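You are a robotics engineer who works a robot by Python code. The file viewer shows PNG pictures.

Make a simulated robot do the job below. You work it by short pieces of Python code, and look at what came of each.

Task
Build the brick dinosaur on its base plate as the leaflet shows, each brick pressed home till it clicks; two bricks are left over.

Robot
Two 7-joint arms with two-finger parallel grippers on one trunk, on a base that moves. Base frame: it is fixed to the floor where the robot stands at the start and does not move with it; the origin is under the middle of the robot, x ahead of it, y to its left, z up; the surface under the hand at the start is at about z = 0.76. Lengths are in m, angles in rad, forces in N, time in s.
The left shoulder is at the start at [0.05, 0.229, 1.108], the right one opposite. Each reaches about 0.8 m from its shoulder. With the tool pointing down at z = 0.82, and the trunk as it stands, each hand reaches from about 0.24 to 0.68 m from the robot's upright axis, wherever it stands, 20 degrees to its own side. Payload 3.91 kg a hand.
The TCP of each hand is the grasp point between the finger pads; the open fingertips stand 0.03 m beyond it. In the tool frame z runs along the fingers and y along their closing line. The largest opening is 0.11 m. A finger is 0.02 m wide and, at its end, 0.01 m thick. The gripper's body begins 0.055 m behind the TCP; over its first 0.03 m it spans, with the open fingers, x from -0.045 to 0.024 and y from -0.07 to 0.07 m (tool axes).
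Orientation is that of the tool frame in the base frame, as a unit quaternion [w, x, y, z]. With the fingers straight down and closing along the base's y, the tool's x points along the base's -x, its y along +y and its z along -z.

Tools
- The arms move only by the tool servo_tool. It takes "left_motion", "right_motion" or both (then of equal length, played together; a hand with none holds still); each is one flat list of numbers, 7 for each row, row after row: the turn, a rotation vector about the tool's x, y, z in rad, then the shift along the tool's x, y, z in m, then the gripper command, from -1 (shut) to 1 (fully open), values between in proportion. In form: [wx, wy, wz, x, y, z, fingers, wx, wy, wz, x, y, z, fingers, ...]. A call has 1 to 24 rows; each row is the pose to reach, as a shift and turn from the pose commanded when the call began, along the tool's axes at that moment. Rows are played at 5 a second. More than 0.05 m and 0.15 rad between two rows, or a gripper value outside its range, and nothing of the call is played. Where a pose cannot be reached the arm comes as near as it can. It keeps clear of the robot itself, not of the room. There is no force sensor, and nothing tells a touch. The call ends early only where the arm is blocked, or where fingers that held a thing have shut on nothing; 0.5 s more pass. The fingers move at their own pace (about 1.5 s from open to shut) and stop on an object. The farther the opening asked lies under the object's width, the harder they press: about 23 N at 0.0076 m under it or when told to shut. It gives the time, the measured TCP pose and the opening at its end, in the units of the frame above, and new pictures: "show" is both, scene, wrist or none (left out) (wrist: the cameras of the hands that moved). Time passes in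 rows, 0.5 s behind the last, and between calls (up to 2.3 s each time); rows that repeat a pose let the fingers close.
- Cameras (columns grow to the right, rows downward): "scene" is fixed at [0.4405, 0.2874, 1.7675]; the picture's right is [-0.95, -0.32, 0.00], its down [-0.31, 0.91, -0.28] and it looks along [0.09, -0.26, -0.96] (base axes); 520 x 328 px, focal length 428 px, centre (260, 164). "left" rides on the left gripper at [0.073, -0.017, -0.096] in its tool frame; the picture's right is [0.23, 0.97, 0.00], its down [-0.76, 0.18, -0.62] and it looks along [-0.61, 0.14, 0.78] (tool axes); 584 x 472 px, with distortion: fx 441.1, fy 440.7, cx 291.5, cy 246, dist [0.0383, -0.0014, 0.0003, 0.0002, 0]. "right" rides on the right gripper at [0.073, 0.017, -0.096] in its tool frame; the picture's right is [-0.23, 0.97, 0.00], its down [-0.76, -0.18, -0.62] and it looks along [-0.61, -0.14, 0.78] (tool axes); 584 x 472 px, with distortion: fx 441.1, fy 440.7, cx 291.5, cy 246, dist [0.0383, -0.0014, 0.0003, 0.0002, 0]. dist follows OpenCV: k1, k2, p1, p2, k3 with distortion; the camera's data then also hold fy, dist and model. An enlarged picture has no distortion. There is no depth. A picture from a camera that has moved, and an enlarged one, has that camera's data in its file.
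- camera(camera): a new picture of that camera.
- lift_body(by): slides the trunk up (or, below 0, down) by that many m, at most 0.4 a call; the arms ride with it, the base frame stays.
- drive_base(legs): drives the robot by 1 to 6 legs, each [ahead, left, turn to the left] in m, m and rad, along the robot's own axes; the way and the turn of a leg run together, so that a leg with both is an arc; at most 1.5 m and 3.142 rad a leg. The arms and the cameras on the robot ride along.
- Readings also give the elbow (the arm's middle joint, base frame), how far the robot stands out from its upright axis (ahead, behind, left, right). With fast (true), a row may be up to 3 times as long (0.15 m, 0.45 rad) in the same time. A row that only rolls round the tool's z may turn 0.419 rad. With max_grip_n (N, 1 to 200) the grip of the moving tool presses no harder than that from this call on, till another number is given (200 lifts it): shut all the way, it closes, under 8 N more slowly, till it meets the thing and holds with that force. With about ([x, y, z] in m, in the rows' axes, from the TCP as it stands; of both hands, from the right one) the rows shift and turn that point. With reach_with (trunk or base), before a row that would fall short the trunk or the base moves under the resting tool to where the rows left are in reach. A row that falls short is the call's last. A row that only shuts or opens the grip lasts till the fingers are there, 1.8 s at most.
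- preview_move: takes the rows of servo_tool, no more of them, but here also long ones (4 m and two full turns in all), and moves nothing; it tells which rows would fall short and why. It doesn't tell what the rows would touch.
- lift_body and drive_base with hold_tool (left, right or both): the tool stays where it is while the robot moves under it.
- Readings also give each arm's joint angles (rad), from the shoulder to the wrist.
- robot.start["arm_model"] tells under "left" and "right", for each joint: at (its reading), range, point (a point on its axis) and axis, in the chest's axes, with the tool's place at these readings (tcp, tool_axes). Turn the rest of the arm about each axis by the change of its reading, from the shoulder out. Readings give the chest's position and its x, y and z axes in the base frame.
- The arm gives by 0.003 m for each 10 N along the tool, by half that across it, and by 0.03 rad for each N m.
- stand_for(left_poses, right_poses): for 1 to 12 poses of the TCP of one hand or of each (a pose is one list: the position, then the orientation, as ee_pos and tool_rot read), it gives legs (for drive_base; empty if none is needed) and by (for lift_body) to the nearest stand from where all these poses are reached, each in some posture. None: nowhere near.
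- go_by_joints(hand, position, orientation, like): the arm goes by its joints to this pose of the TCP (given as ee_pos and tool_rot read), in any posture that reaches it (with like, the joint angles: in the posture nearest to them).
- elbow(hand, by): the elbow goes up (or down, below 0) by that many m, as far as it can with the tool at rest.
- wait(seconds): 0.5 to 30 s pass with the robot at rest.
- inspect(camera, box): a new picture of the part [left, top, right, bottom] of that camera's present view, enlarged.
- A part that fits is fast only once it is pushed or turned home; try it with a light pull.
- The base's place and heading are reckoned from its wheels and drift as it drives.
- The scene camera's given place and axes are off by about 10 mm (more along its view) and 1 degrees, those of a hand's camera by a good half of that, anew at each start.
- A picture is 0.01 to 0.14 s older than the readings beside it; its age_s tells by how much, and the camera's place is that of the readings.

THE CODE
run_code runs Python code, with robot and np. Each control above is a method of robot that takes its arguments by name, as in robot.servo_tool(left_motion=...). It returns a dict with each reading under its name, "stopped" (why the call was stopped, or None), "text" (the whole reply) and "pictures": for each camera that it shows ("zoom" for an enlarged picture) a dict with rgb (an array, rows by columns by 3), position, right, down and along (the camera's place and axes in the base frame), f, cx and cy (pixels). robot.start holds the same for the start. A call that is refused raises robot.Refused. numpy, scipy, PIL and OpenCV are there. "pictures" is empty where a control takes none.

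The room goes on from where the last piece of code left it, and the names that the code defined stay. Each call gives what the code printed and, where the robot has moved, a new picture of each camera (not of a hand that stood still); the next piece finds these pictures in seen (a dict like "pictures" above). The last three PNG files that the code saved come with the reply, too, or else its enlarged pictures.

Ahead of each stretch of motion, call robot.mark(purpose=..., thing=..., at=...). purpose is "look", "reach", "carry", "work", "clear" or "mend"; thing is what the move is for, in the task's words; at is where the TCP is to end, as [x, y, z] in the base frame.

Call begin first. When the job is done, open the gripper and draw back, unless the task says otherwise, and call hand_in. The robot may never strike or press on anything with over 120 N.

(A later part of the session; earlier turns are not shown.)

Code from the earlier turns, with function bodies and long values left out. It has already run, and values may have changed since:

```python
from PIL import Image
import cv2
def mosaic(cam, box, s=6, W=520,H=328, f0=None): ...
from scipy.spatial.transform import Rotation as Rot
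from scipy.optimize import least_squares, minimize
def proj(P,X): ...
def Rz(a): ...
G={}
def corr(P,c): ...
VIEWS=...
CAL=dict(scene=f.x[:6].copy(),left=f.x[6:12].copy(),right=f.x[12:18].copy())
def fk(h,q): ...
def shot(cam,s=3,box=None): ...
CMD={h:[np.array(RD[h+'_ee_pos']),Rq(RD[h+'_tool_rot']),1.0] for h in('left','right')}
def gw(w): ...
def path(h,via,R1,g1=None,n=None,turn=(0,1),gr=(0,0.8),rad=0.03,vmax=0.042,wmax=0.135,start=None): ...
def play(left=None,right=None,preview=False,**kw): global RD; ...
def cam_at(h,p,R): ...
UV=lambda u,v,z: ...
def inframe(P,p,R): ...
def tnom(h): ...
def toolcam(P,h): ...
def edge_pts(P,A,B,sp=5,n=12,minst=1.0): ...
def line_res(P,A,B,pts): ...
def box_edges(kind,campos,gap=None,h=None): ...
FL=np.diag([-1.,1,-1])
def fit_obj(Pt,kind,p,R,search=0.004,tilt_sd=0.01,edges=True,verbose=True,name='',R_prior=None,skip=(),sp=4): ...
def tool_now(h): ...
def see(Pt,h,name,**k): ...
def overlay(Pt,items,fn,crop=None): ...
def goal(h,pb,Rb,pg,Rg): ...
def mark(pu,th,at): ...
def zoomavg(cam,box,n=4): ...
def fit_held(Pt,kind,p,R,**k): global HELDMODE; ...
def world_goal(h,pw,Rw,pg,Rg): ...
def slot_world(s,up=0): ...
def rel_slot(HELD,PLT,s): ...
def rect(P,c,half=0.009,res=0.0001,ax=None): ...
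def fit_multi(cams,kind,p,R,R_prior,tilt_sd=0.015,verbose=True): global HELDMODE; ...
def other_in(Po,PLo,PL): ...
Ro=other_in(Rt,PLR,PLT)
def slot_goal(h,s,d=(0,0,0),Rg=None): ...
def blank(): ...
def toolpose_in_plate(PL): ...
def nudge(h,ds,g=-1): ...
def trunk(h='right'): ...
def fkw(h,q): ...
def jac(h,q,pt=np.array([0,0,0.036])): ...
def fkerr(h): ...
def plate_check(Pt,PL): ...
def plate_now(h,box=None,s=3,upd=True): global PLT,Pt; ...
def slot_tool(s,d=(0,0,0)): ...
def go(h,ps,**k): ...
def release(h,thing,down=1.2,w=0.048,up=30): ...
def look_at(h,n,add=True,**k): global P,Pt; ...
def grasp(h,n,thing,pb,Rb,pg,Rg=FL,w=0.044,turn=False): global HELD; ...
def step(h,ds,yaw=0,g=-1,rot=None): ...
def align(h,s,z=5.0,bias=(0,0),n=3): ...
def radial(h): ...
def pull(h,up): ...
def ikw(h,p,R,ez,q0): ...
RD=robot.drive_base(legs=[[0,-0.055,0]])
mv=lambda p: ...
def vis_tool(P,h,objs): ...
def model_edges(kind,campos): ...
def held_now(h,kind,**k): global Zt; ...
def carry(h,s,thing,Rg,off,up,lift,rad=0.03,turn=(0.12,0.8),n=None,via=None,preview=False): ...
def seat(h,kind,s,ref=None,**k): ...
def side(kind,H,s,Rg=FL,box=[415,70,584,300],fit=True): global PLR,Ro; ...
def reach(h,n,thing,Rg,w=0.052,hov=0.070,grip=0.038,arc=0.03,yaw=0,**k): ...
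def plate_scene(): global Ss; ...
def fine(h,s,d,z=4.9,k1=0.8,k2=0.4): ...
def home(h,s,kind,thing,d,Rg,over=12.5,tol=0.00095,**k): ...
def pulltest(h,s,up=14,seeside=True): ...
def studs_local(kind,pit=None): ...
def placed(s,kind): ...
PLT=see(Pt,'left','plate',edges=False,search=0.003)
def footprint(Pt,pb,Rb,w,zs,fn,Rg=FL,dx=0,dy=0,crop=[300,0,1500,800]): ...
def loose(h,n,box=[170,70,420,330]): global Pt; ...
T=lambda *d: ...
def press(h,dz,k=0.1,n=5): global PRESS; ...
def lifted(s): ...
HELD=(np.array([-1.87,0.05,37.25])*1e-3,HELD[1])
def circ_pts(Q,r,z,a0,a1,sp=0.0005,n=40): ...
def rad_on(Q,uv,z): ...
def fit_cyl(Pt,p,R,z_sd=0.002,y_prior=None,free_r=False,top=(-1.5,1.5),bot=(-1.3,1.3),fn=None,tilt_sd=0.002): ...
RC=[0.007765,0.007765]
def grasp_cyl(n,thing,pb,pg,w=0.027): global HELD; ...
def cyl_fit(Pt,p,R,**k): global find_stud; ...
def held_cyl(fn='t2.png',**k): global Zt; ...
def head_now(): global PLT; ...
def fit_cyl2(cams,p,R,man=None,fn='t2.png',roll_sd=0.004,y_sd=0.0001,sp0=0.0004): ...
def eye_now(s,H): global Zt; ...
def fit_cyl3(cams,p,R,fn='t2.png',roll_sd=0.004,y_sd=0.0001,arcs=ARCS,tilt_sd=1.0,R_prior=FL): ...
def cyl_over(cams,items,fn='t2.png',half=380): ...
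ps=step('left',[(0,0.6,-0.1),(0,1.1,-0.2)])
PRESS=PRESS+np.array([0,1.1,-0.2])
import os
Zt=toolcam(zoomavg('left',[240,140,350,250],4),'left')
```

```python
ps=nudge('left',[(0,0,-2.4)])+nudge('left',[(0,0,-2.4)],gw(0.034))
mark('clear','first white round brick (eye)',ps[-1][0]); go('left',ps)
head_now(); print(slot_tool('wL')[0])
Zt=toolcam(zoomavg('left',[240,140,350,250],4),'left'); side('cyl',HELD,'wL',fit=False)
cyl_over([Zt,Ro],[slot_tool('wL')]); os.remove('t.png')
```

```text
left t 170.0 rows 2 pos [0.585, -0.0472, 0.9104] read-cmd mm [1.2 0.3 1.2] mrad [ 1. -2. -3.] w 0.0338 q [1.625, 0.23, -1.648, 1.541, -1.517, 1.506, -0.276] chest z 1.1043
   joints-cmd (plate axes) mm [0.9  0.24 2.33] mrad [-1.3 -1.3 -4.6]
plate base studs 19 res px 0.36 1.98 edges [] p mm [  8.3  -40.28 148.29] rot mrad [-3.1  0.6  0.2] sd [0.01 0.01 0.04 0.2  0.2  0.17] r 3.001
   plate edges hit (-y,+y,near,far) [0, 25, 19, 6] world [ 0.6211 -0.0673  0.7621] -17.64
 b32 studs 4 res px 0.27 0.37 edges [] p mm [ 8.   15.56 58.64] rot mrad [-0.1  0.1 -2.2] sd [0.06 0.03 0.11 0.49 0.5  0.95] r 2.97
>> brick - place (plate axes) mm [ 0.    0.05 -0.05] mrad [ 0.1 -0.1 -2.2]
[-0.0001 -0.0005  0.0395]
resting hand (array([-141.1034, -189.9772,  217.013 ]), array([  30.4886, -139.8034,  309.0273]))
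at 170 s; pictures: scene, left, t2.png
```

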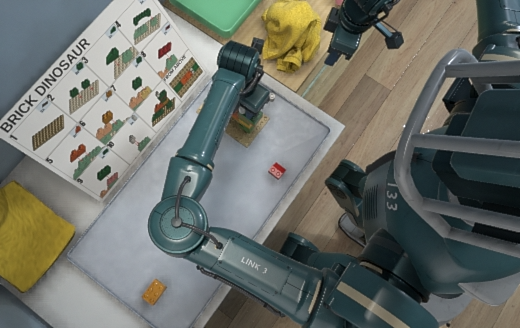

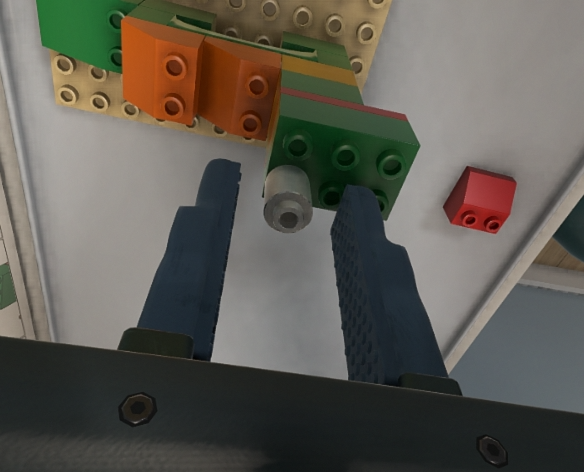

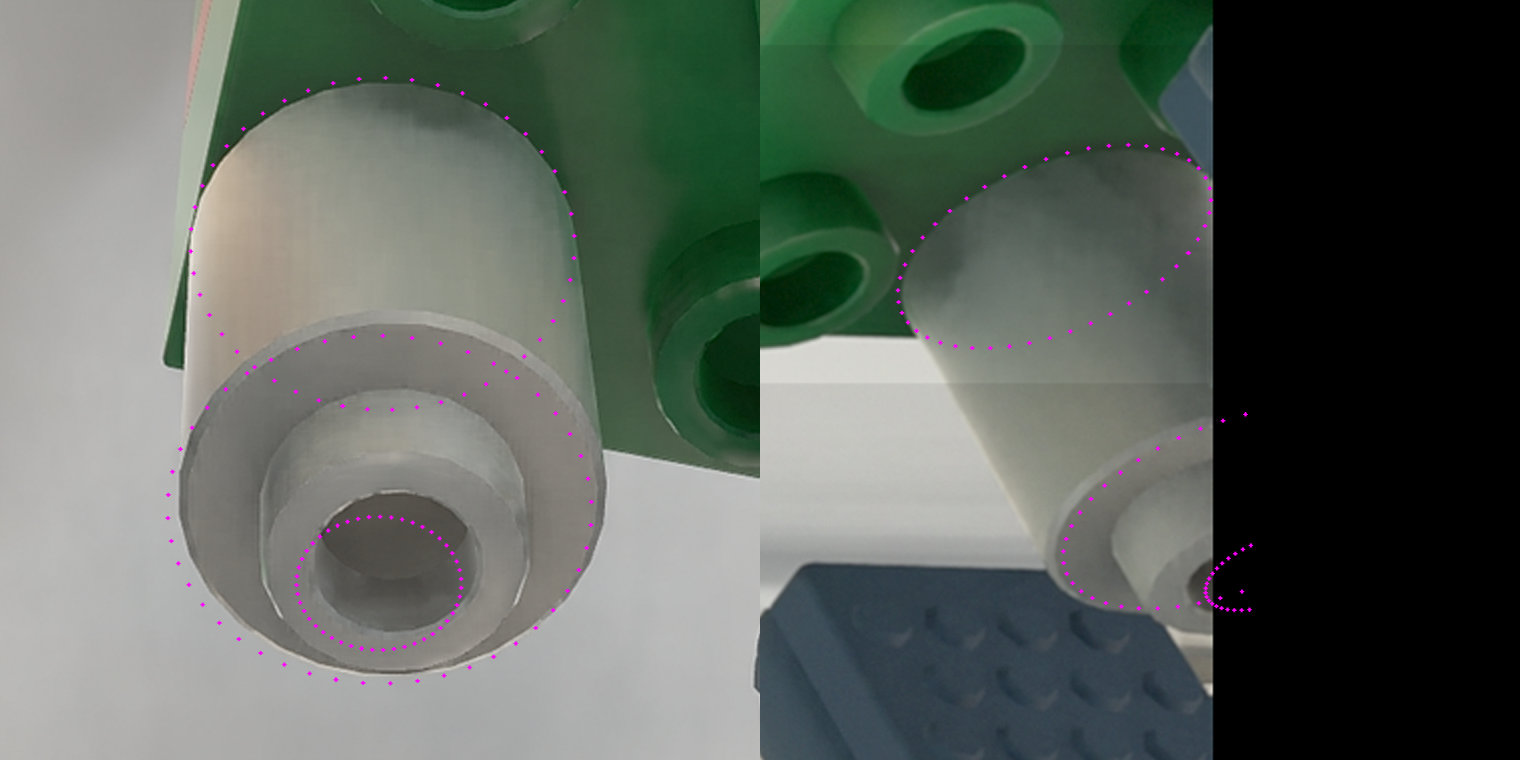

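```python
def fit_cyl4(cams,p,R,arcs=None,z_sd=0.003,fn='t2.png'):
    arcs=arcs or [[(RC[0],.00025,0,1.3),(RC[0],.01895,np.pi,1.3),(RC[0],.01895,0,1.3),(.00297,.0232,0,np.pi)],[(RC[0],.00025,0,1.3),(RC[0],.01895,0,1.4)]]
    def model(x): return p+x[:3],R@Rot.from_rotvec([x[3],x[4],0]).as_matrix()
    x=np.zeros(5)
    for it in range(5):
        D=[]
        for C,ar in zip(cams,arcs):
            C.setdefault('_f',C['rgb'].astype(np.float32)); Q=inframe(C,*model(x)); az=np.arctan2(Q['position'][1],Q['position'][0])
            D+=[(C,r_,z,circ_pts(Q,r_,z,az+a-b,az+a+b,0.0003 if it<2 else 0.0002)) for r_,z,a,b in ar]
        D=[d for d in D if len(d[3])]
        def fun(x):
            pp,RR=model(x); r=np.concatenate([(rad_on(inframe(C,pp,RR),uv,z)-r_)/(0.00008 if it else 0.0003) for C,r_,z,uv in D]); r=np.sign(r)*np.sqrt(np.log1p(r**2))
            return np.r_[r,x[2]/z_sd]
        f=least_squares(fun,x,x_scale=1e-3,method='lm'); x=f.x
    pp,RR=model(x); print('cyl p',(pp*1e3).round(2),'n',[len(a[3]) for a in D],'res',np.median(np.abs(f.fun)).round(2))
    if fn: cyl_over(cams,[(pp,RR)],fn)
    return pp,RR
p0,R0s=slot_tool('wL',(0,0.0001,0.0003)); R1=Rot.from_rotvec(PLT[1]@np.array([0.045,-0.022,0])).as_matrix()@R0s
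H=fit_cyl4([Zt,Ro],p0,R1,z_sd=0.0001); rel_slot(H,PLT,'wL')
H=fit_cyl4([Zt,Ro],*H,z_sd=0.003); rel_slot(H,PLT,'wL')
```

```text
cyl p [-0.34 -0.43 38.99] n [40, 40, 39, 36, 40, 23] res 0.47
>> brick - place (plate axes) mm [-0.02  0.21  0.5 ] mrad [ 72.5 -12.    0.5]
cyl p [-0.33 -0.42 38.98] n [40, 40, 39, 36, 40, 23] res 0.47
>> brick - place (plate axes) mm [-0.03  0.21  0.51] mrad [ 72.5 -11.7   0.5]
at 170 s; pictures: t2.png
```

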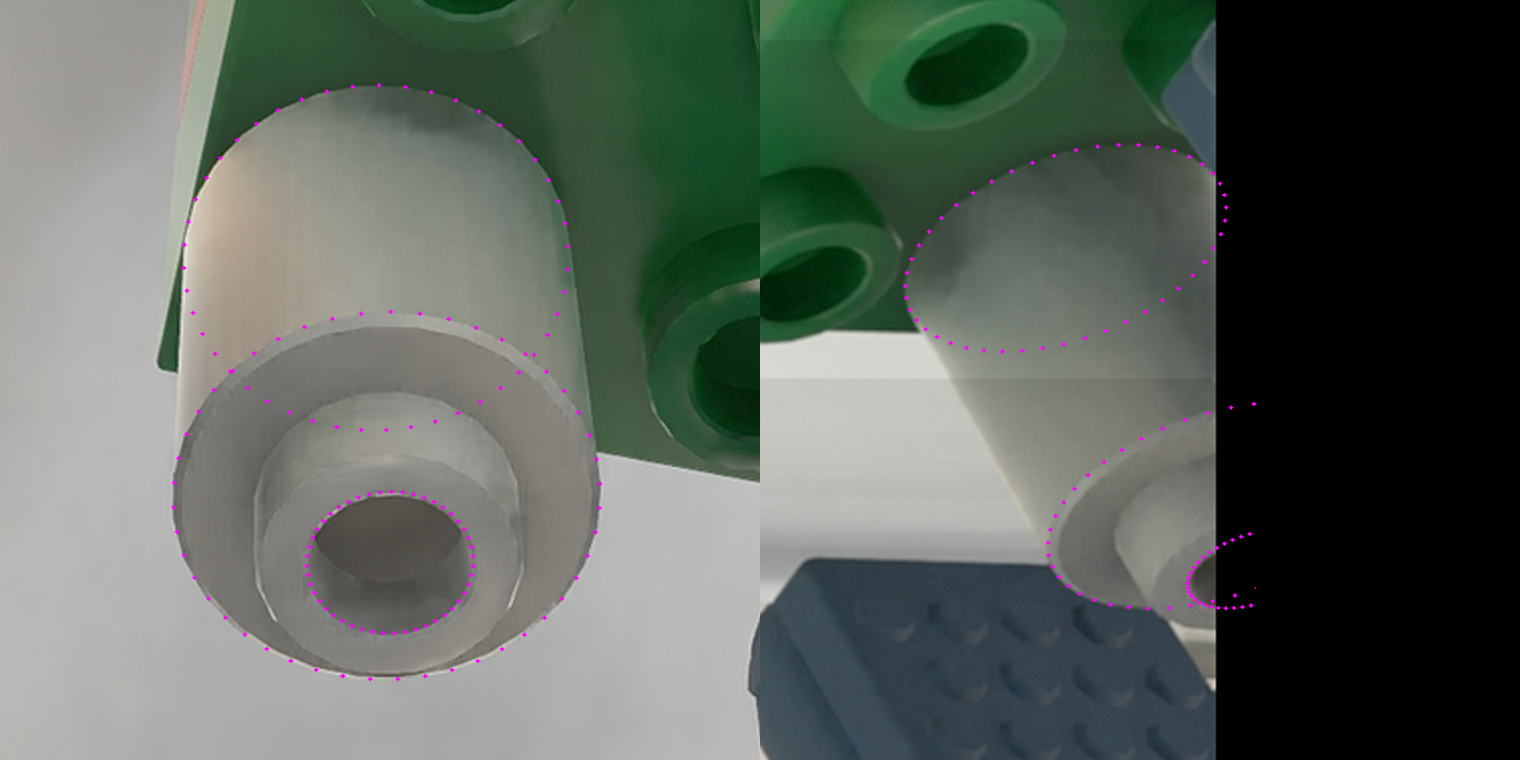

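```python
ps=[nudge('left',[(0.2,0,z)],gw(w))[0] for z,w in((5,0.030),(11.5,0.026),(14.0,0.022))]
mark('mend','first white round brick (eye)',ps[-1][0]); go('left',ps)
head_now(); print(slot_tool('wL')[0])
Zt=toolcam(zoomavg('left',[240,130,350,240],4),'left'); side('cyl',HELD,'wL',fit=False)
p0,R0s=slot_tool('wL',(0,0.0002,0.0005)); R1=Rot.from_rotvec(PLT[1]@np.array([0.072,-0.012,0])).as_matrix()@R0s
H=fit_cyl4([Zt,Ro],p0,R1); rel_slot(H,PLT,'wL'); os.remove('t.png')
```

```text
left t 171.0 rows 3 pos [0.5864, -0.049, 0.9233] read-cmd mm [ 2.4 -1.5  0.1] mrad [-0. -3. -3.] w 0.0212 q [1.644, 0.229, -1.632, 1.538, -1.497, 1.525, -0.278] chest z 1.1042
   joints-cmd (plate axes) mm [ 0.74 -0.76  1.03] mrad [-3.9  0.  -4.6]
plate base studs 17 res px 0.35 1.48 edges [] p mm [  7.56 -39.91 160.58] rot mrad [-4.5 -1.1  0.2] sd [0.02 0.01 0.04 0.21 0.22 0.17] r 3.008
   plate edges hit (-y,+y,near,far) [0, 25, 17, 6] world [ 0.6225 -0.0685  0.7628] -17.64
 b32 studs 4 res px 0.17 0.32 edges [] p mm [ 7.18 15.99 71.1 ] rot mrad [ 0.   0.1 -0.6] sd [0.06 0.04 0.12 0.5  0.5  0.85] r 2.997
>> brick - place (plate axes) mm [-0.05  0.12 -0.22] mrad [-0.  -0.1 -0.6]
[-0.0009 -0.      0.0519]
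resting hand (array([-141.0627, -190.021 ,  216.9431]), array([  30.5416, -139.7245,  309.0328]))
cyl p [-1.12 -0.   51.37] n [40, 40, 39, 35, 40, 15] res 0.25
>> brick - place (plate axes) mm [-0.03  0.19  0.53] mrad [ 70.6 -10.3   0.1]
at 171 s; pictures: scene, left, t2.png
```

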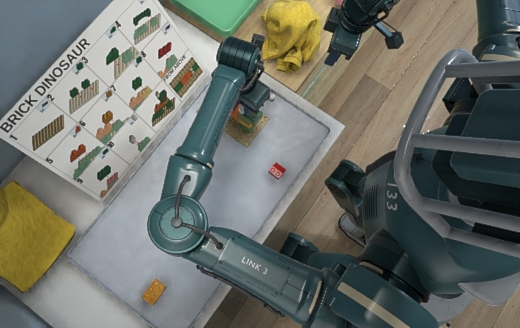

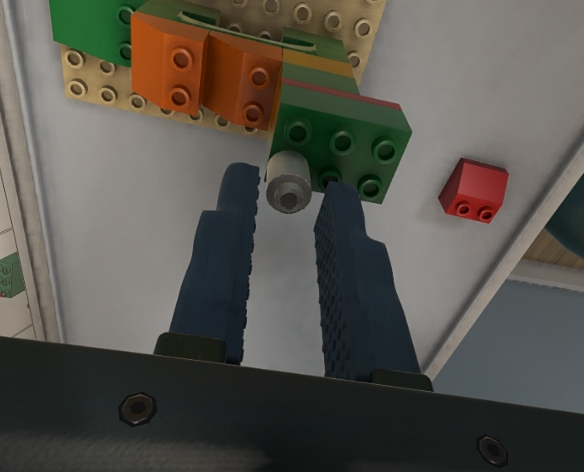

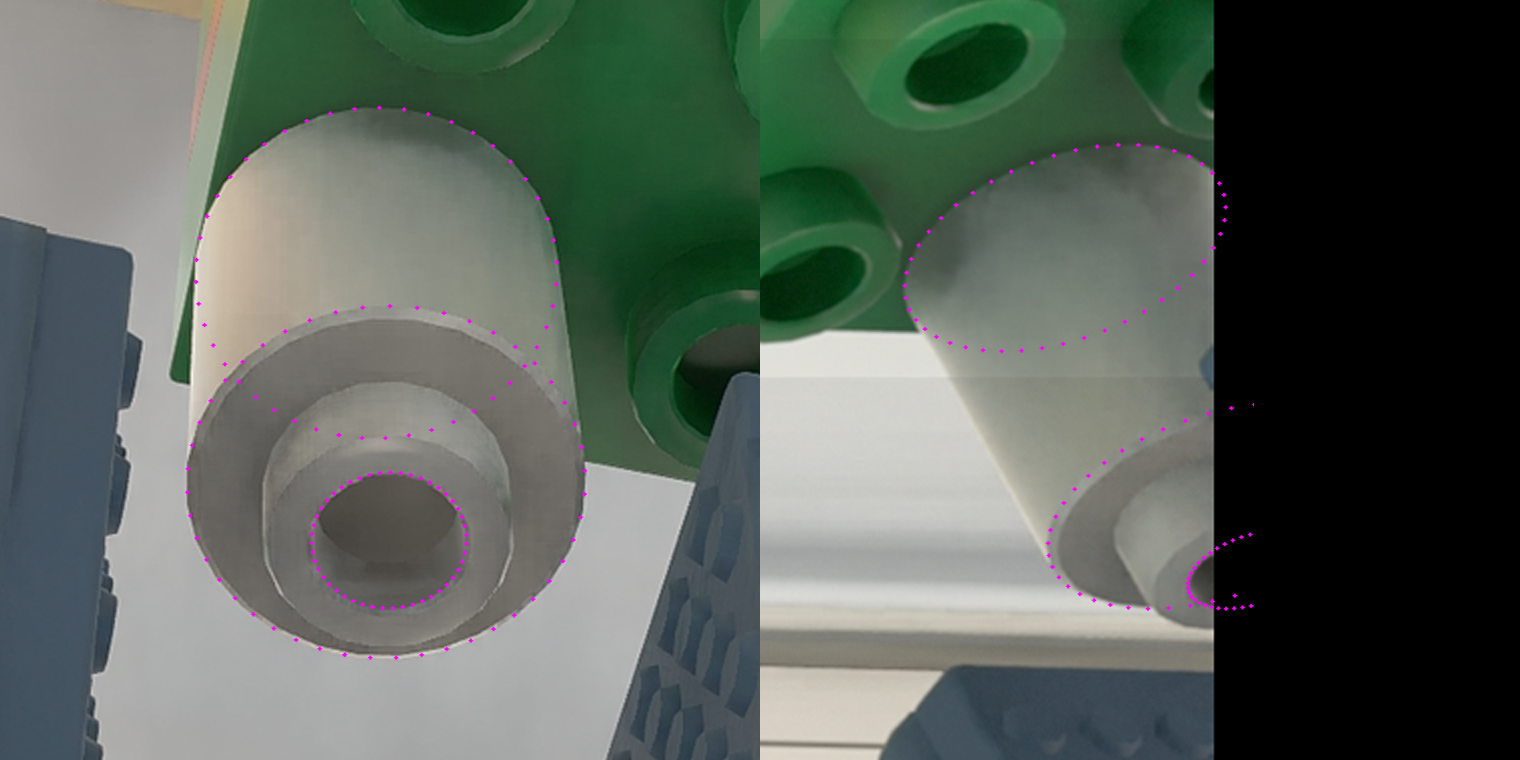

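```python
HELD=(np.array([-0.0009,0,0.0511]),FL)
ps=nudge('left',[(0,0,0.7)],gw(0.018))+nudge('left',[(0,0,0.7)])
mark('mend','first white round brick (eye)',ps[-1][0]); go('left',ps)
print('width',RD['left_width'])
if RD['left_width']<0.0105 and RD['left_width']>0.005:
    T=[(0,0.3,-2.0),(0,1.1,-4.6),(-0.1,2.0,-7.1),(-0.2,2.7,-9.0)]; PRESS=np.array([-0.2,1.4,-9.])
    mark('work','first white round brick (eye)',CMD['left'][0]-[0,0,0.0015]); go('left',nudge('left',T))
head_now(); print(slot_tool('wL')[0])
Zt=toolcam(zoomavg('left',[240,130,350,240],4),'left'); side('cyl',HELD,'wL',fit=False)
cyl_over([Zt,Ro],[slot_tool('wL')]); os.remove('t.png')
```

```text
left t 171.8 rows 2 pos [0.5864, -0.049, 0.9238] read-cmd mm [ 2.4 -1.5 -0.1] mrad [-0. -3. -3.] w 0.0085 q [1.644, 0.229, -1.632, 1.538, -1.497, 1.527, -0.278] chest z 1.1042
   joints-cmd (plate axes) mm [ 0.63 -0.4   0.33] mrad [-2.   0.6 -4.6]
width 0.0085
left t 172.8 rows 4 pos [0.5855, -0.0483, 0.9228] read-cmd mm [ 0.9 -3.4  7.9] mrad [-6. -5. -6.] w 0.0085 q [1.641, 0.232, -1.632, 1.541, -1.504, 1.52, -0.278] chest z 1.1033
   joints-cmd (plate axes) mm [ 1.8  -3.05  7.22] mrad [-6.8 -5.  -4.9]
plate base studs 17 res px 0.31 1.2 edges [] p mm [  7.82 -39.17 160.9 ] rot mrad [-1.1 -0.9 -5.6] sd [0.02 0.01 0.04 0.21 0.21 0.17] r 3.019
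   plate edges hit (-y,+y,near,far) [0, 24, 17, 6] world [ 0.6211 -0.0689  0.7622] -17.97
 b32 studs 4 res px 0.09 0.14 edges [] p mm [ 8.03 16.37 71.23] rot mrad [ 0.  -0.   0.4] sd [0.06 0.04 0.12 0.5  0.5  0.84] r 3.009
>> brick - place (plate axes) mm [-0.04  0.11 -0.24] mrad [-0.   0.   0.4]
[0.0001 0.0003 0.052 ]
resting hand (array([-141.2421, -189.2786,  218.449 ]), array([  25.7311, -138.9302,  312.2385]))
at 173 s; pictures: scene, left, t2.png
```

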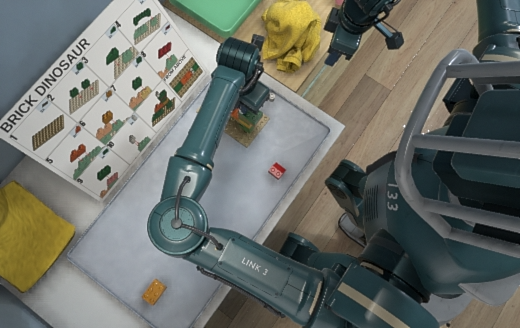

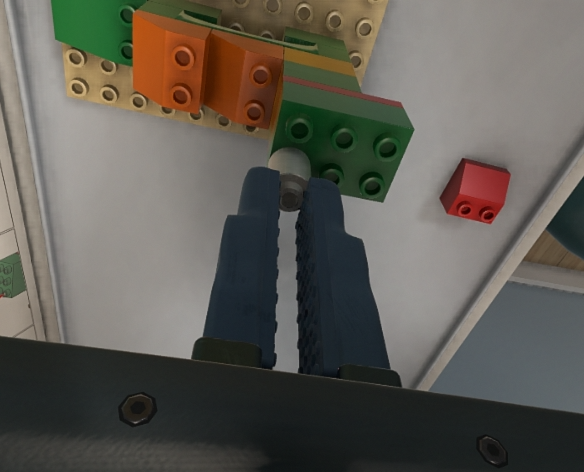

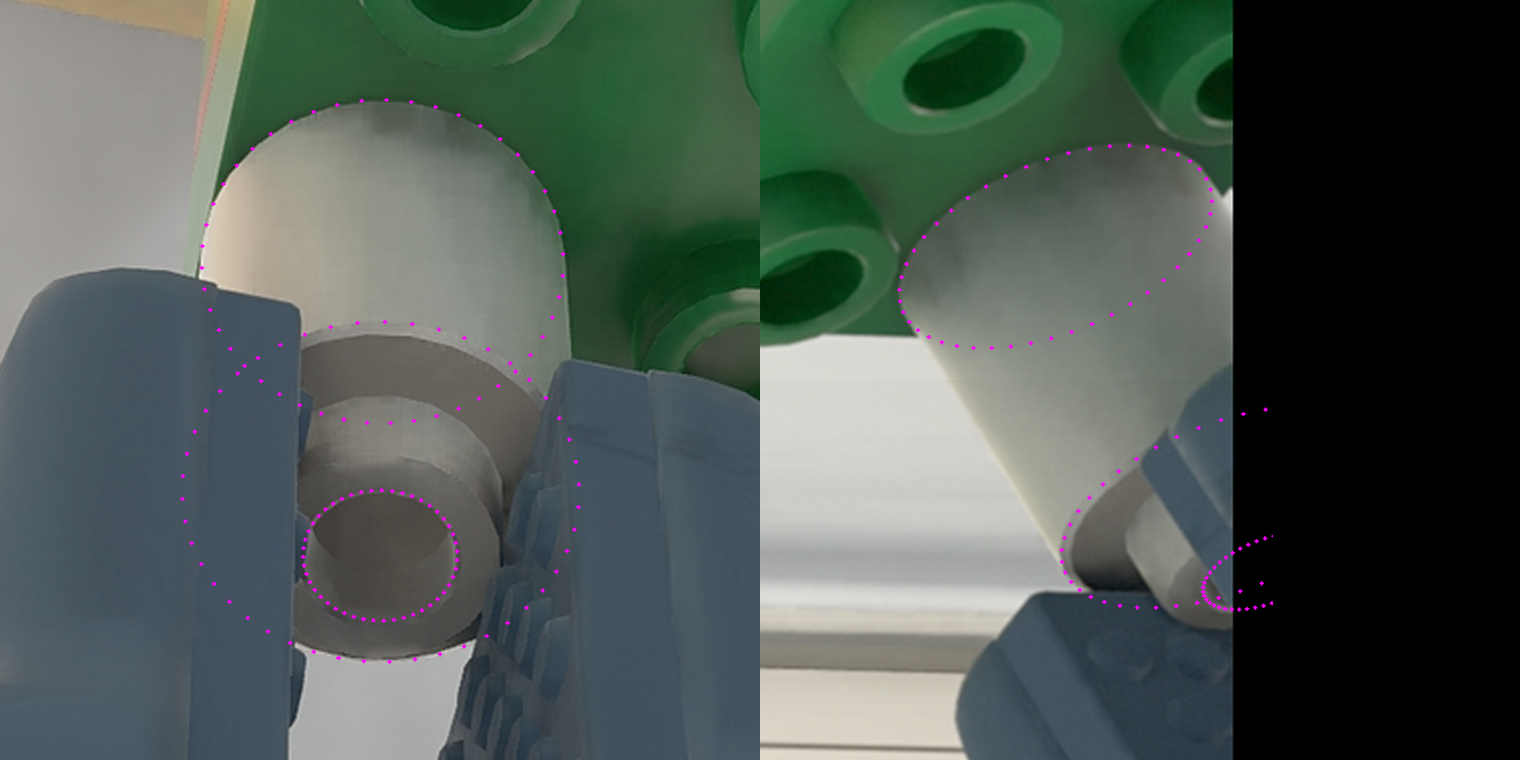

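```python
HELD=(slot_tool('wL')[0],FL); PRESS=np.array([-0.8,3.0,-9.])
mark('work','first white round brick (eye)',np.array(RD['left_ee_pos'])+[0,0,0.0015])
pull('left',8.8)
head_now(); rel_slot(HELD,PLT,'wL'); print(slot_tool('wL')[0])
Zt=toolcam(zoomavg('left',[240,130,350,240],4),'left'); side('cyl',HELD,'wL',fit=False)
cyl_over([Zt,Ro],[slot_tool('wL')]); os.remove('t.png')
```

```text
left t 173.7 rows 3 pos [0.5847, -0.0499, 0.9233] read-cmd mm [ 0.2 -1.9 -0.4] mrad [-4. -1. -3.] w 0.0085 q [1.644, 0.223, -1.632, 1.534, -1.499, 1.527, -0.276] chest z 1.1031
   joints-cmd (plate axes) mm [ 0.19 -1.92 -0.55] mrad [-1.2 -1.6 -4.7]
plate base studs 18 res px 0.27 0.97 edges [] p mm [  8.02 -39.44 160.9 ] rot mrad [-3.   1.1 -2. ] sd [0.02 0.01 0.04 0.22 0.23 0.18] r 3.013
   plate edges hit (-y,+y,near,far) [0, 24, 18, 6] world [ 0.6199 -0.0703  0.7625] -17.76
 b32 studs 4 res px 0.09 0.14 edges [] p mm [ 8.09 16.32 71.29] rot mrad [ 0.  -0.   0.2] sd [0.06 0.04 0.12 0.5  0.5  0.84] r 3.01
>> brick - place (plate axes) mm [-0.04  0.07 -0.16] mrad [-0.   0.   0.2]
>> brick - place (plate axes) mm [ 0.   -0.02  0.07] mrad [-1.  -3.1 -1. ]
[0.0001 0.0003 0.0521]
resting hand (array([-141.0056, -187.3934,  218.4388]), array([  24.2264, -137.7015,  309.5602]))
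at 174 s; pictures: scene, t2.png
```

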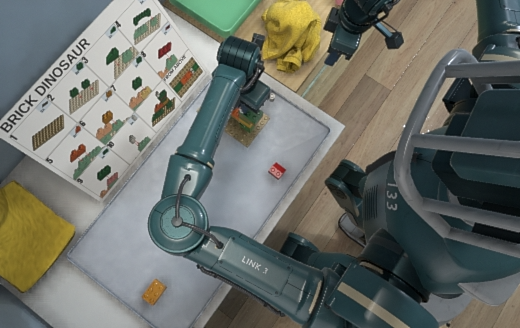

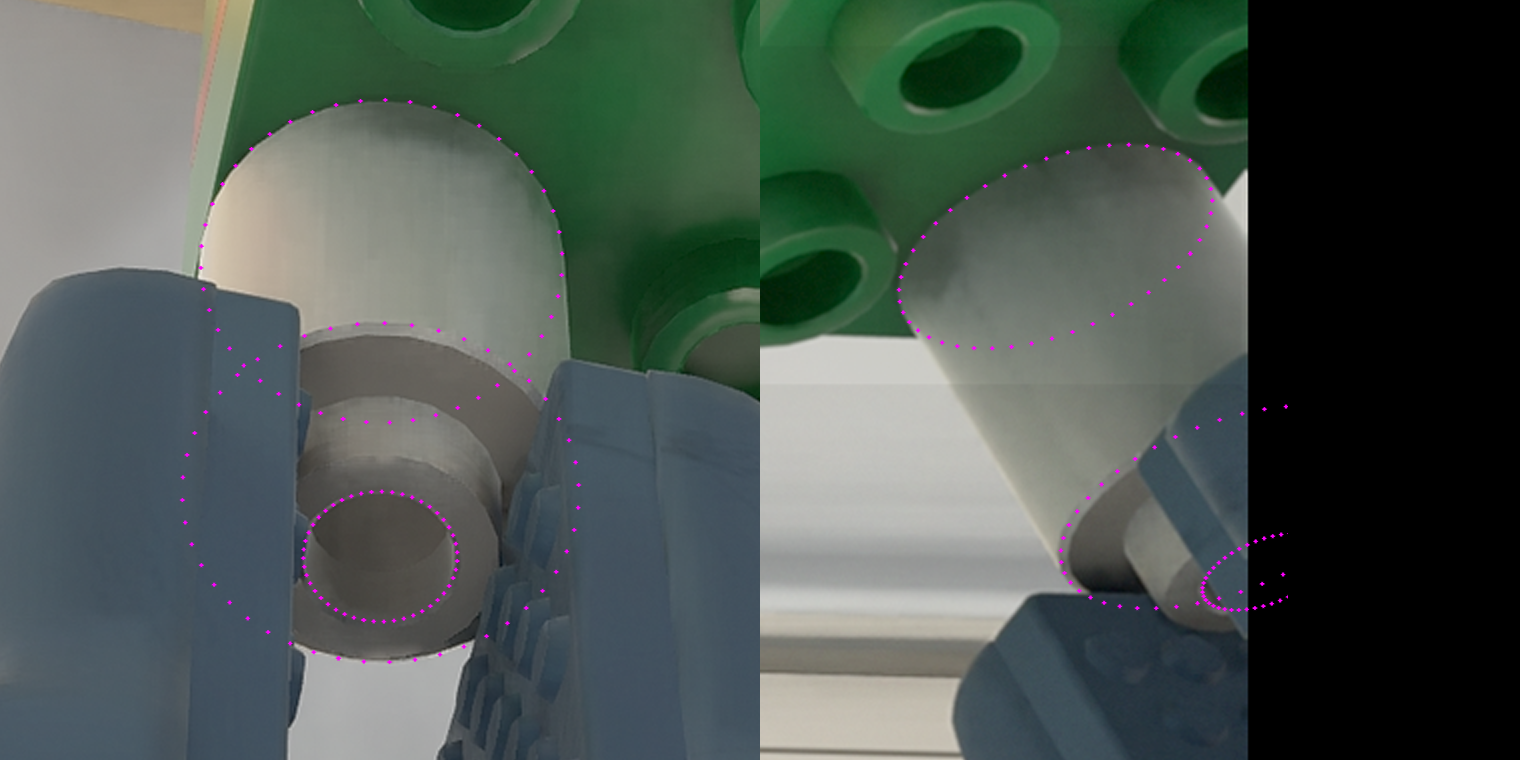

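```python
mark('work','first white round brick (eye)',np.array(RD['left_ee_pos'])+[0,0,0.002])
go('left',step('left',[(0,0,1.2),(0,0,2.0)]))
head_now(); rel_slot(HELD,PLT,'wL'); print(slot_tool('wL')[0])
Zt=toolcam(zoomavg('left',[240,130,350,240],4),'left'); side('cyl',HELD,'wL',fit=False)
cyl_over([Zt,Ro],[slot_tool('wL')]); os.remove('t.png')
```

```text
left t 174.3 rows 2 pos [0.5861, -0.0499, 0.9248] read-cmd mm [ 1.6 -1.9 -0.9] mrad [-3.  0. -3.] w 0.0085 q [1.646, 0.223, -1.628, 1.532, -1.496, 1.529, -0.278] chest z 1.1032
   joints-cmd (plate axes) mm [ 0.59 -2.34 -0.33] mrad [-4.1 -1.2 -4.8]
plate base studs 17 res px 0.26 0.97 edges [] p mm [  7.81 -38.72 161.21] rot mrad [-1.   9.5  0.7] sd [0.02 0.01 0.04 0.22 0.22 0.18] r 3.013
   plate edges hit (-y,+y,near,far) [0, 24, 18, 6] world [ 0.6205 -0.0696  0.7636] -17.61
 b32 studs 4 res px 0.05 0.12 edges [] p mm [ 8.08 16.44 71.26] rot mrad [-0.   0.   0.2] sd [0.06 0.04 0.12 0.5  0.5  0.84] r 3.013
>> brick - place (plate axes) mm [-0.05  0.1  -0.2 ] mrad [ 0.  -0.   0.2]
>> brick - place (plate axes) mm [ 0.01 -0.05  0.13] mrad [-1.8 -9.9 -3.7]
[0.0001 0.0003 0.0521]
resting hand (array([-142.1326, -186.7825,  216.2055]), array([  22.4248, -148.4819,  308.3478]))
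at 174 s; pictures: scene, t2.png
```

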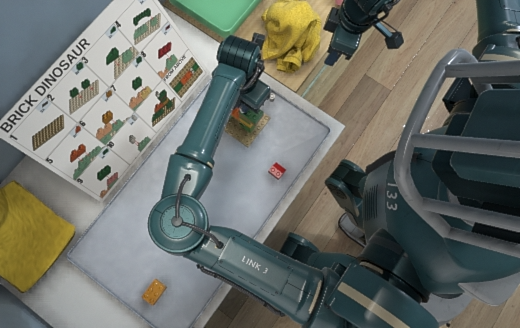

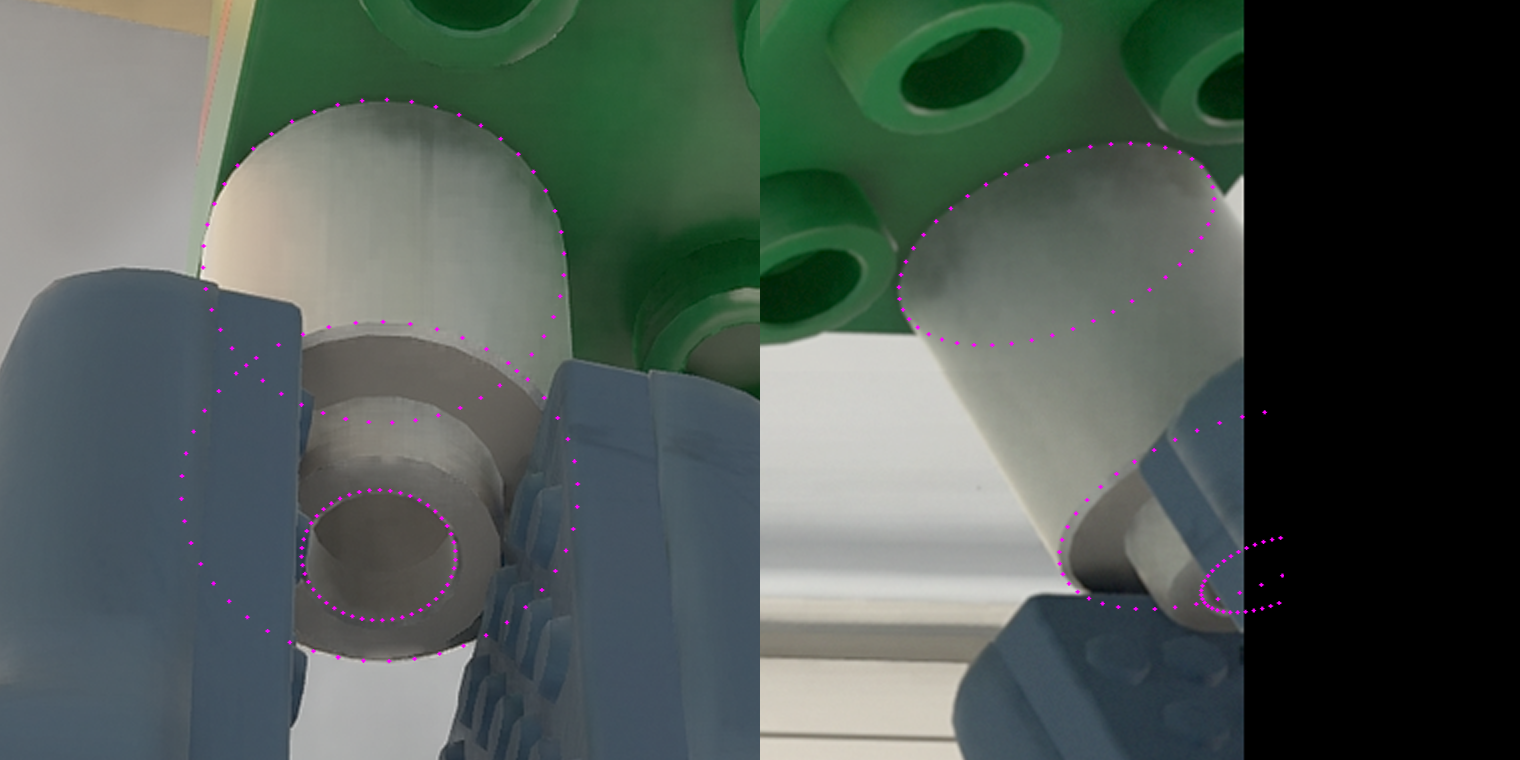

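```python
release('left','first white round brick (eye)',down=2.0,w=0.030,up=20)
head_now(); print(slot_tool('wL')[0])
Zt=toolcam(zoomavg('left',[230,100,340,210],4),'left'); side('cyl',HELD,'wL',fit=False)
H=fit_cyl4([Zt,Ro],*slot_tool('wL')); rel_slot(H,PLT,'wL'); os.remove('t.png')
print(G['w2'],G['plate'])
```

```text
left t 176.1 rows 5 pos [0.5843, -0.0507, 0.946] read-cmd mm [-0.4 -2.6  0.3] mrad [-3.  0. -3.] w 0.0305 q [1.677, 0.223, -1.604, 1.527, -1.466, 1.564, -0.281] chest z 1.1032
   joints-cmd (plate axes) mm [ 0.17 -1.75 -0.05] mrad [-2.   0.5 -4.3]
plate base studs 21 res px 0.24 0.77 edges [] p mm [  7.56 -39.69 183.82] rot mrad [-0.   1.1 -0.3] sd [0.02 0.01 0.05 0.22 0.23 0.19] r 3.031
   plate edges hit (-y,+y,near,far) [0, 26, 16, 6] world [ 0.6197 -0.0706  0.7622] -17.66
 b32 studs 5 res px 0.14 0.17 edges [] p mm [ 7.84 16.23 94.43] rot mrad [-0.  -0.   0.3] sd [0.06 0.04 0.15 0.5  0.5  0.86] r 3.032
>> brick - place (plate axes) mm [-0.05  0.12 -0.29] mrad [0.  0.  0.3]
[-0.0001  0.0002  0.0751]
resting hand (array([-141.0803, -187.0063,  218.447 ]), array([  24.4183, -137.8572,  309.1047]))
cyl p [-0.23  0.18 75.18] n [40, 40, 37, 38, 40, 25] res 0.66
>> brick - place (plate axes) mm [ 0.02  0.11 -0.04] mrad [ 3.7 -5.5 -0. ]
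[ 0.5426 -0.1421  0.762   1.2698] [ 0.6193 -0.0695  0.762  -0.308 ]
at 176 s; pictures: scene, left, t2.png
```

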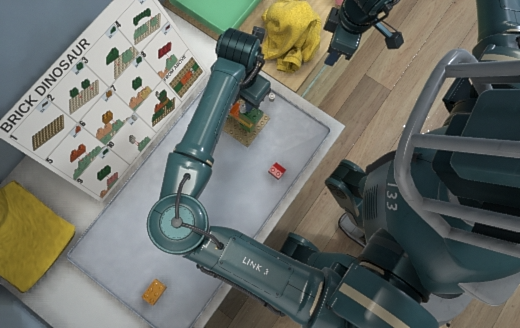

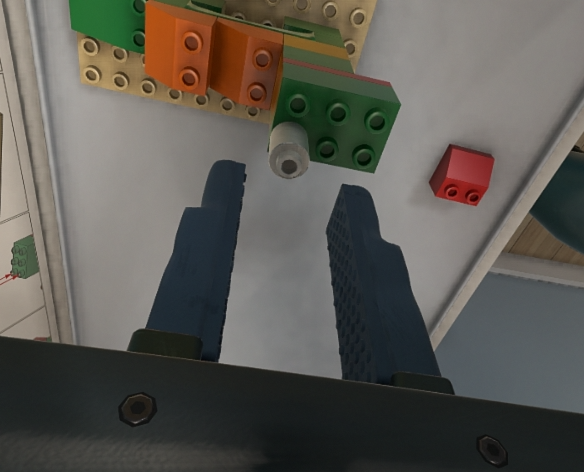

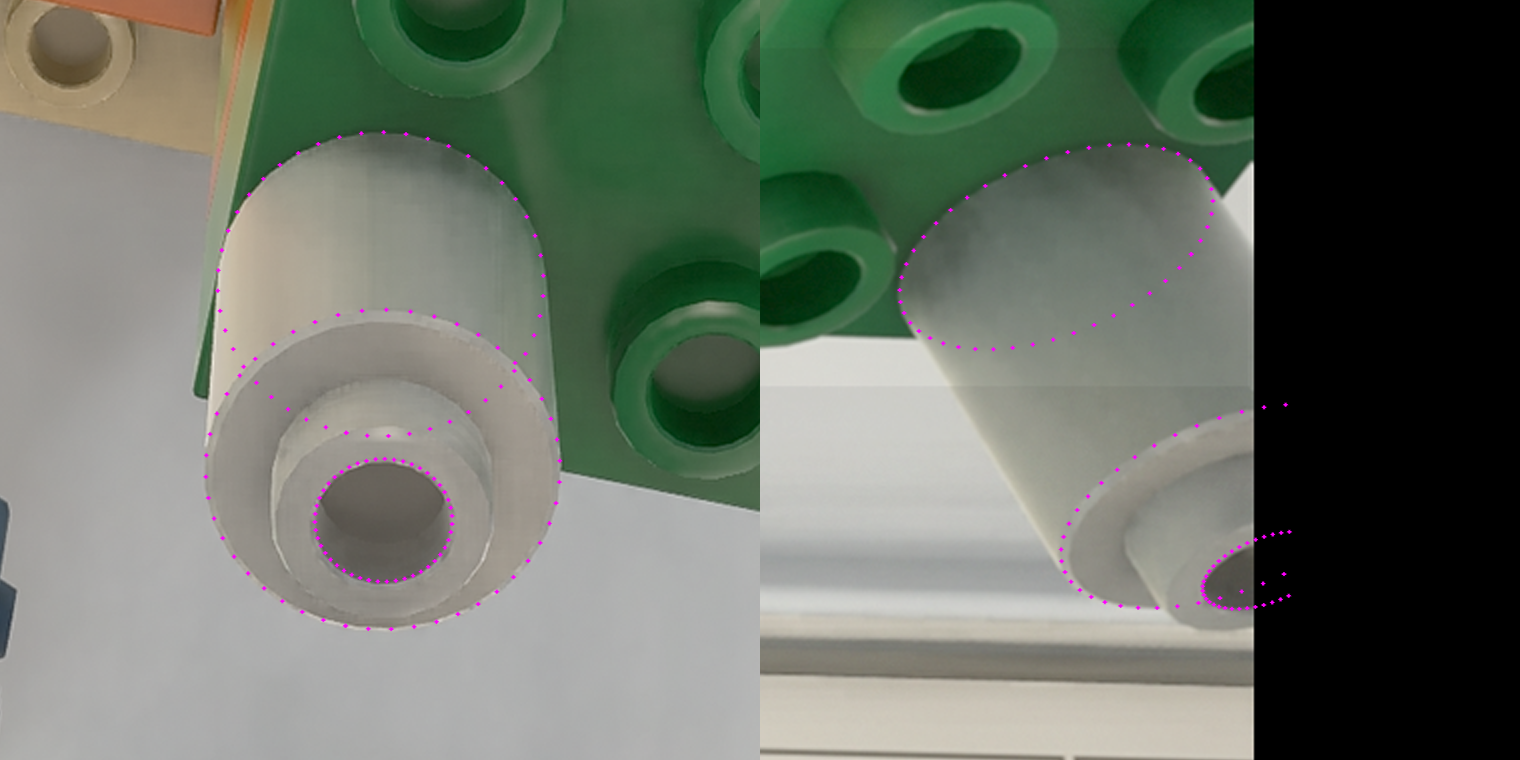

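```python
Ss=corr(mosaic('scene',[200,0,410,150],s=6),CAL['scene']+VIEWS[0]['n'])
im=np.clip((Ss['rgb']/255)**0.7*290,0,255).astype(np.uint8)
def box_draw(im,C,p,R,lo,hi,col):
    V=np.array([[x,y,z] for x in(lo[0],hi[0]) for y in(lo[1],hi[1]) for z in(lo[2],hi[2])]); uv=proj(C,p+V@R.T).astype(int)
    for i in range(8):
        for b in(1,2,4):
            if not i&b: cv2.line(im,tuple(uv[i]),tuple(uv[i|b]),col,1,cv2.LINE_AA)
pg,Rg_=world_goal('left',G['w2'][:3],Rz(G['w2'][3]),[0,0,0.066],FL)
for p,R,col in((CMD['left'][0],CMD['left'][1],(255,0,0)),(CMD['right'][0],CMD['right'][1],(255,0,0)),(pg,Rg_,(0,0,255)),(pg+[0,0,0.11],Rg_,(0,160,255))):
    box_draw(im,Ss,p,R,[-.045,-.07,-.085],[.024,.07,-.055],col); box_draw(im,Ss,p,R,[.06,-.04,-.12],[.10,.04,-.08],col)
Image.fromarray(im).save('t.png'); print(pg,CMD['right'])
```

```text
[ 0.5428 -0.142   0.8278] [array([ 0.429 , -0.2044,  0.98  ]), array([[-0.9903,  0.    ,  0.1392],
       [-0.    ,  1.    ,  0.    ],
       [-0.1392,  0.    , -0.9903]]), -0.23636363636363633]
at 176 s; pictures: t.png
```

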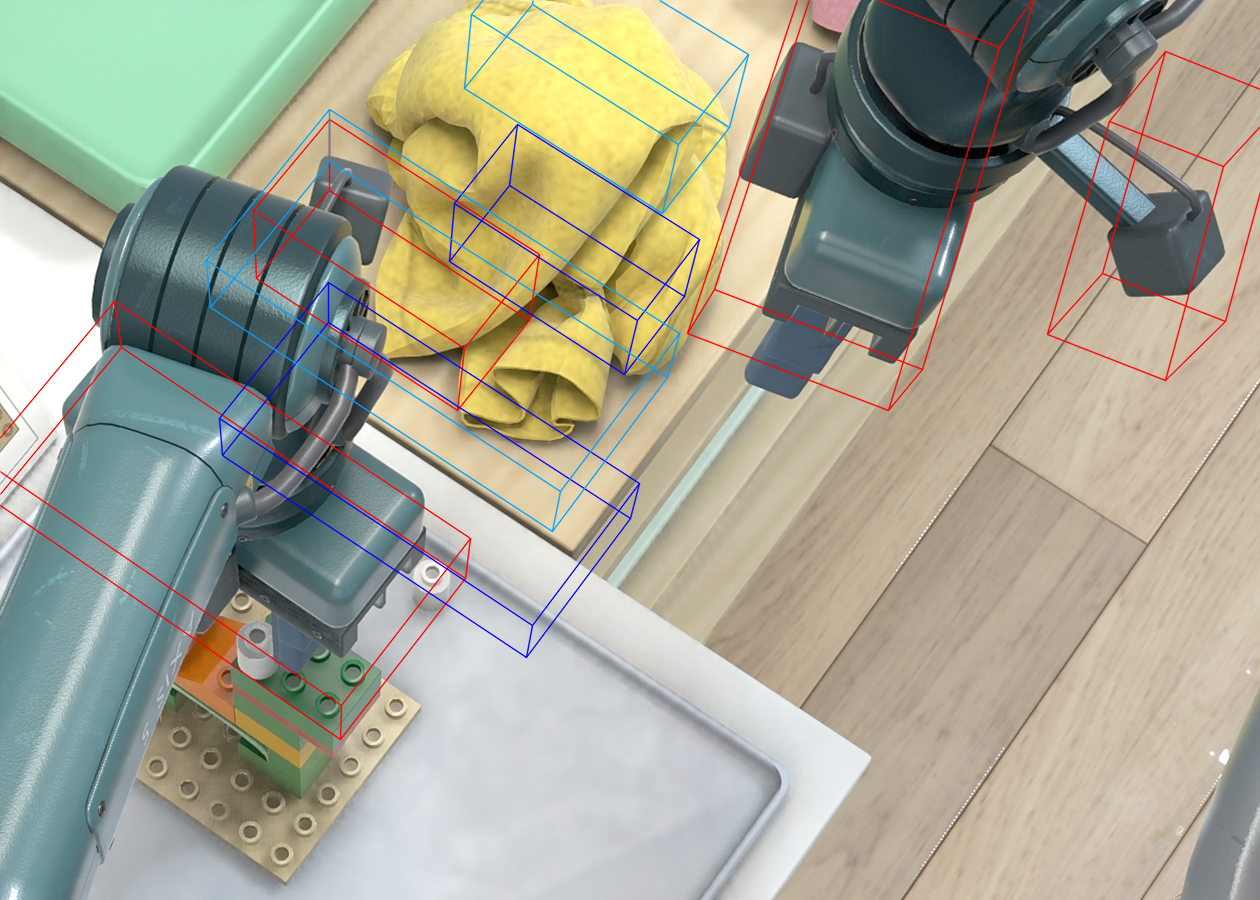

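```python
p0=CMD['left'][0]
ps=path('left',[np.r_[pg[:2],p0[2]-0.002],pg],Rg_,gw(0.024),rad=0.06)
r=play(left=ps,preview=True); print(r['text'][:200]); assert 'every row' in r['text']
mark('reach','second white round brick (eye)',pg-[0,0,0.015]); go('left',ps)
Pt=toolcam(shot('left',3),'left'); Image.fromarray(Pt['rgb']).save('t.png')
Zt=toolcam(zoomavg('left',[230,105,350,225],4),'left')
pb,_=cyl_fit(Zt,np.array([0,0,0.066]),FL,fn='t2.png')
```

```text
10 rows; every row is in reach
every row is in reach
left t 178.5 rows 10 pos [0.5426, -0.1439, 0.8276] read-cmd mm [-0.2 -1.9 -0.2] mrad [ 2.  4. -0.] w 0.0245 q [1.478, -0.115, -1.738, 1.206, -1.597, 1.393, -0.241] chest z 1.1033
   joints-cmd (plate axes) mm [ 1.08 -1.55 -0.09] mrad [-0.3  5.  -0. ]
outline only
cyl p [-2.28  0.48 69.94] sd [0.22 0.08 0.41] r [7.765 7.765] hole 0.0 n 16 7 tilt [-0.1 -0.2 -0. ] res [-0.   0.1] 0.7
at 179 s; pictures: scene, left, t.png, t2.png
```

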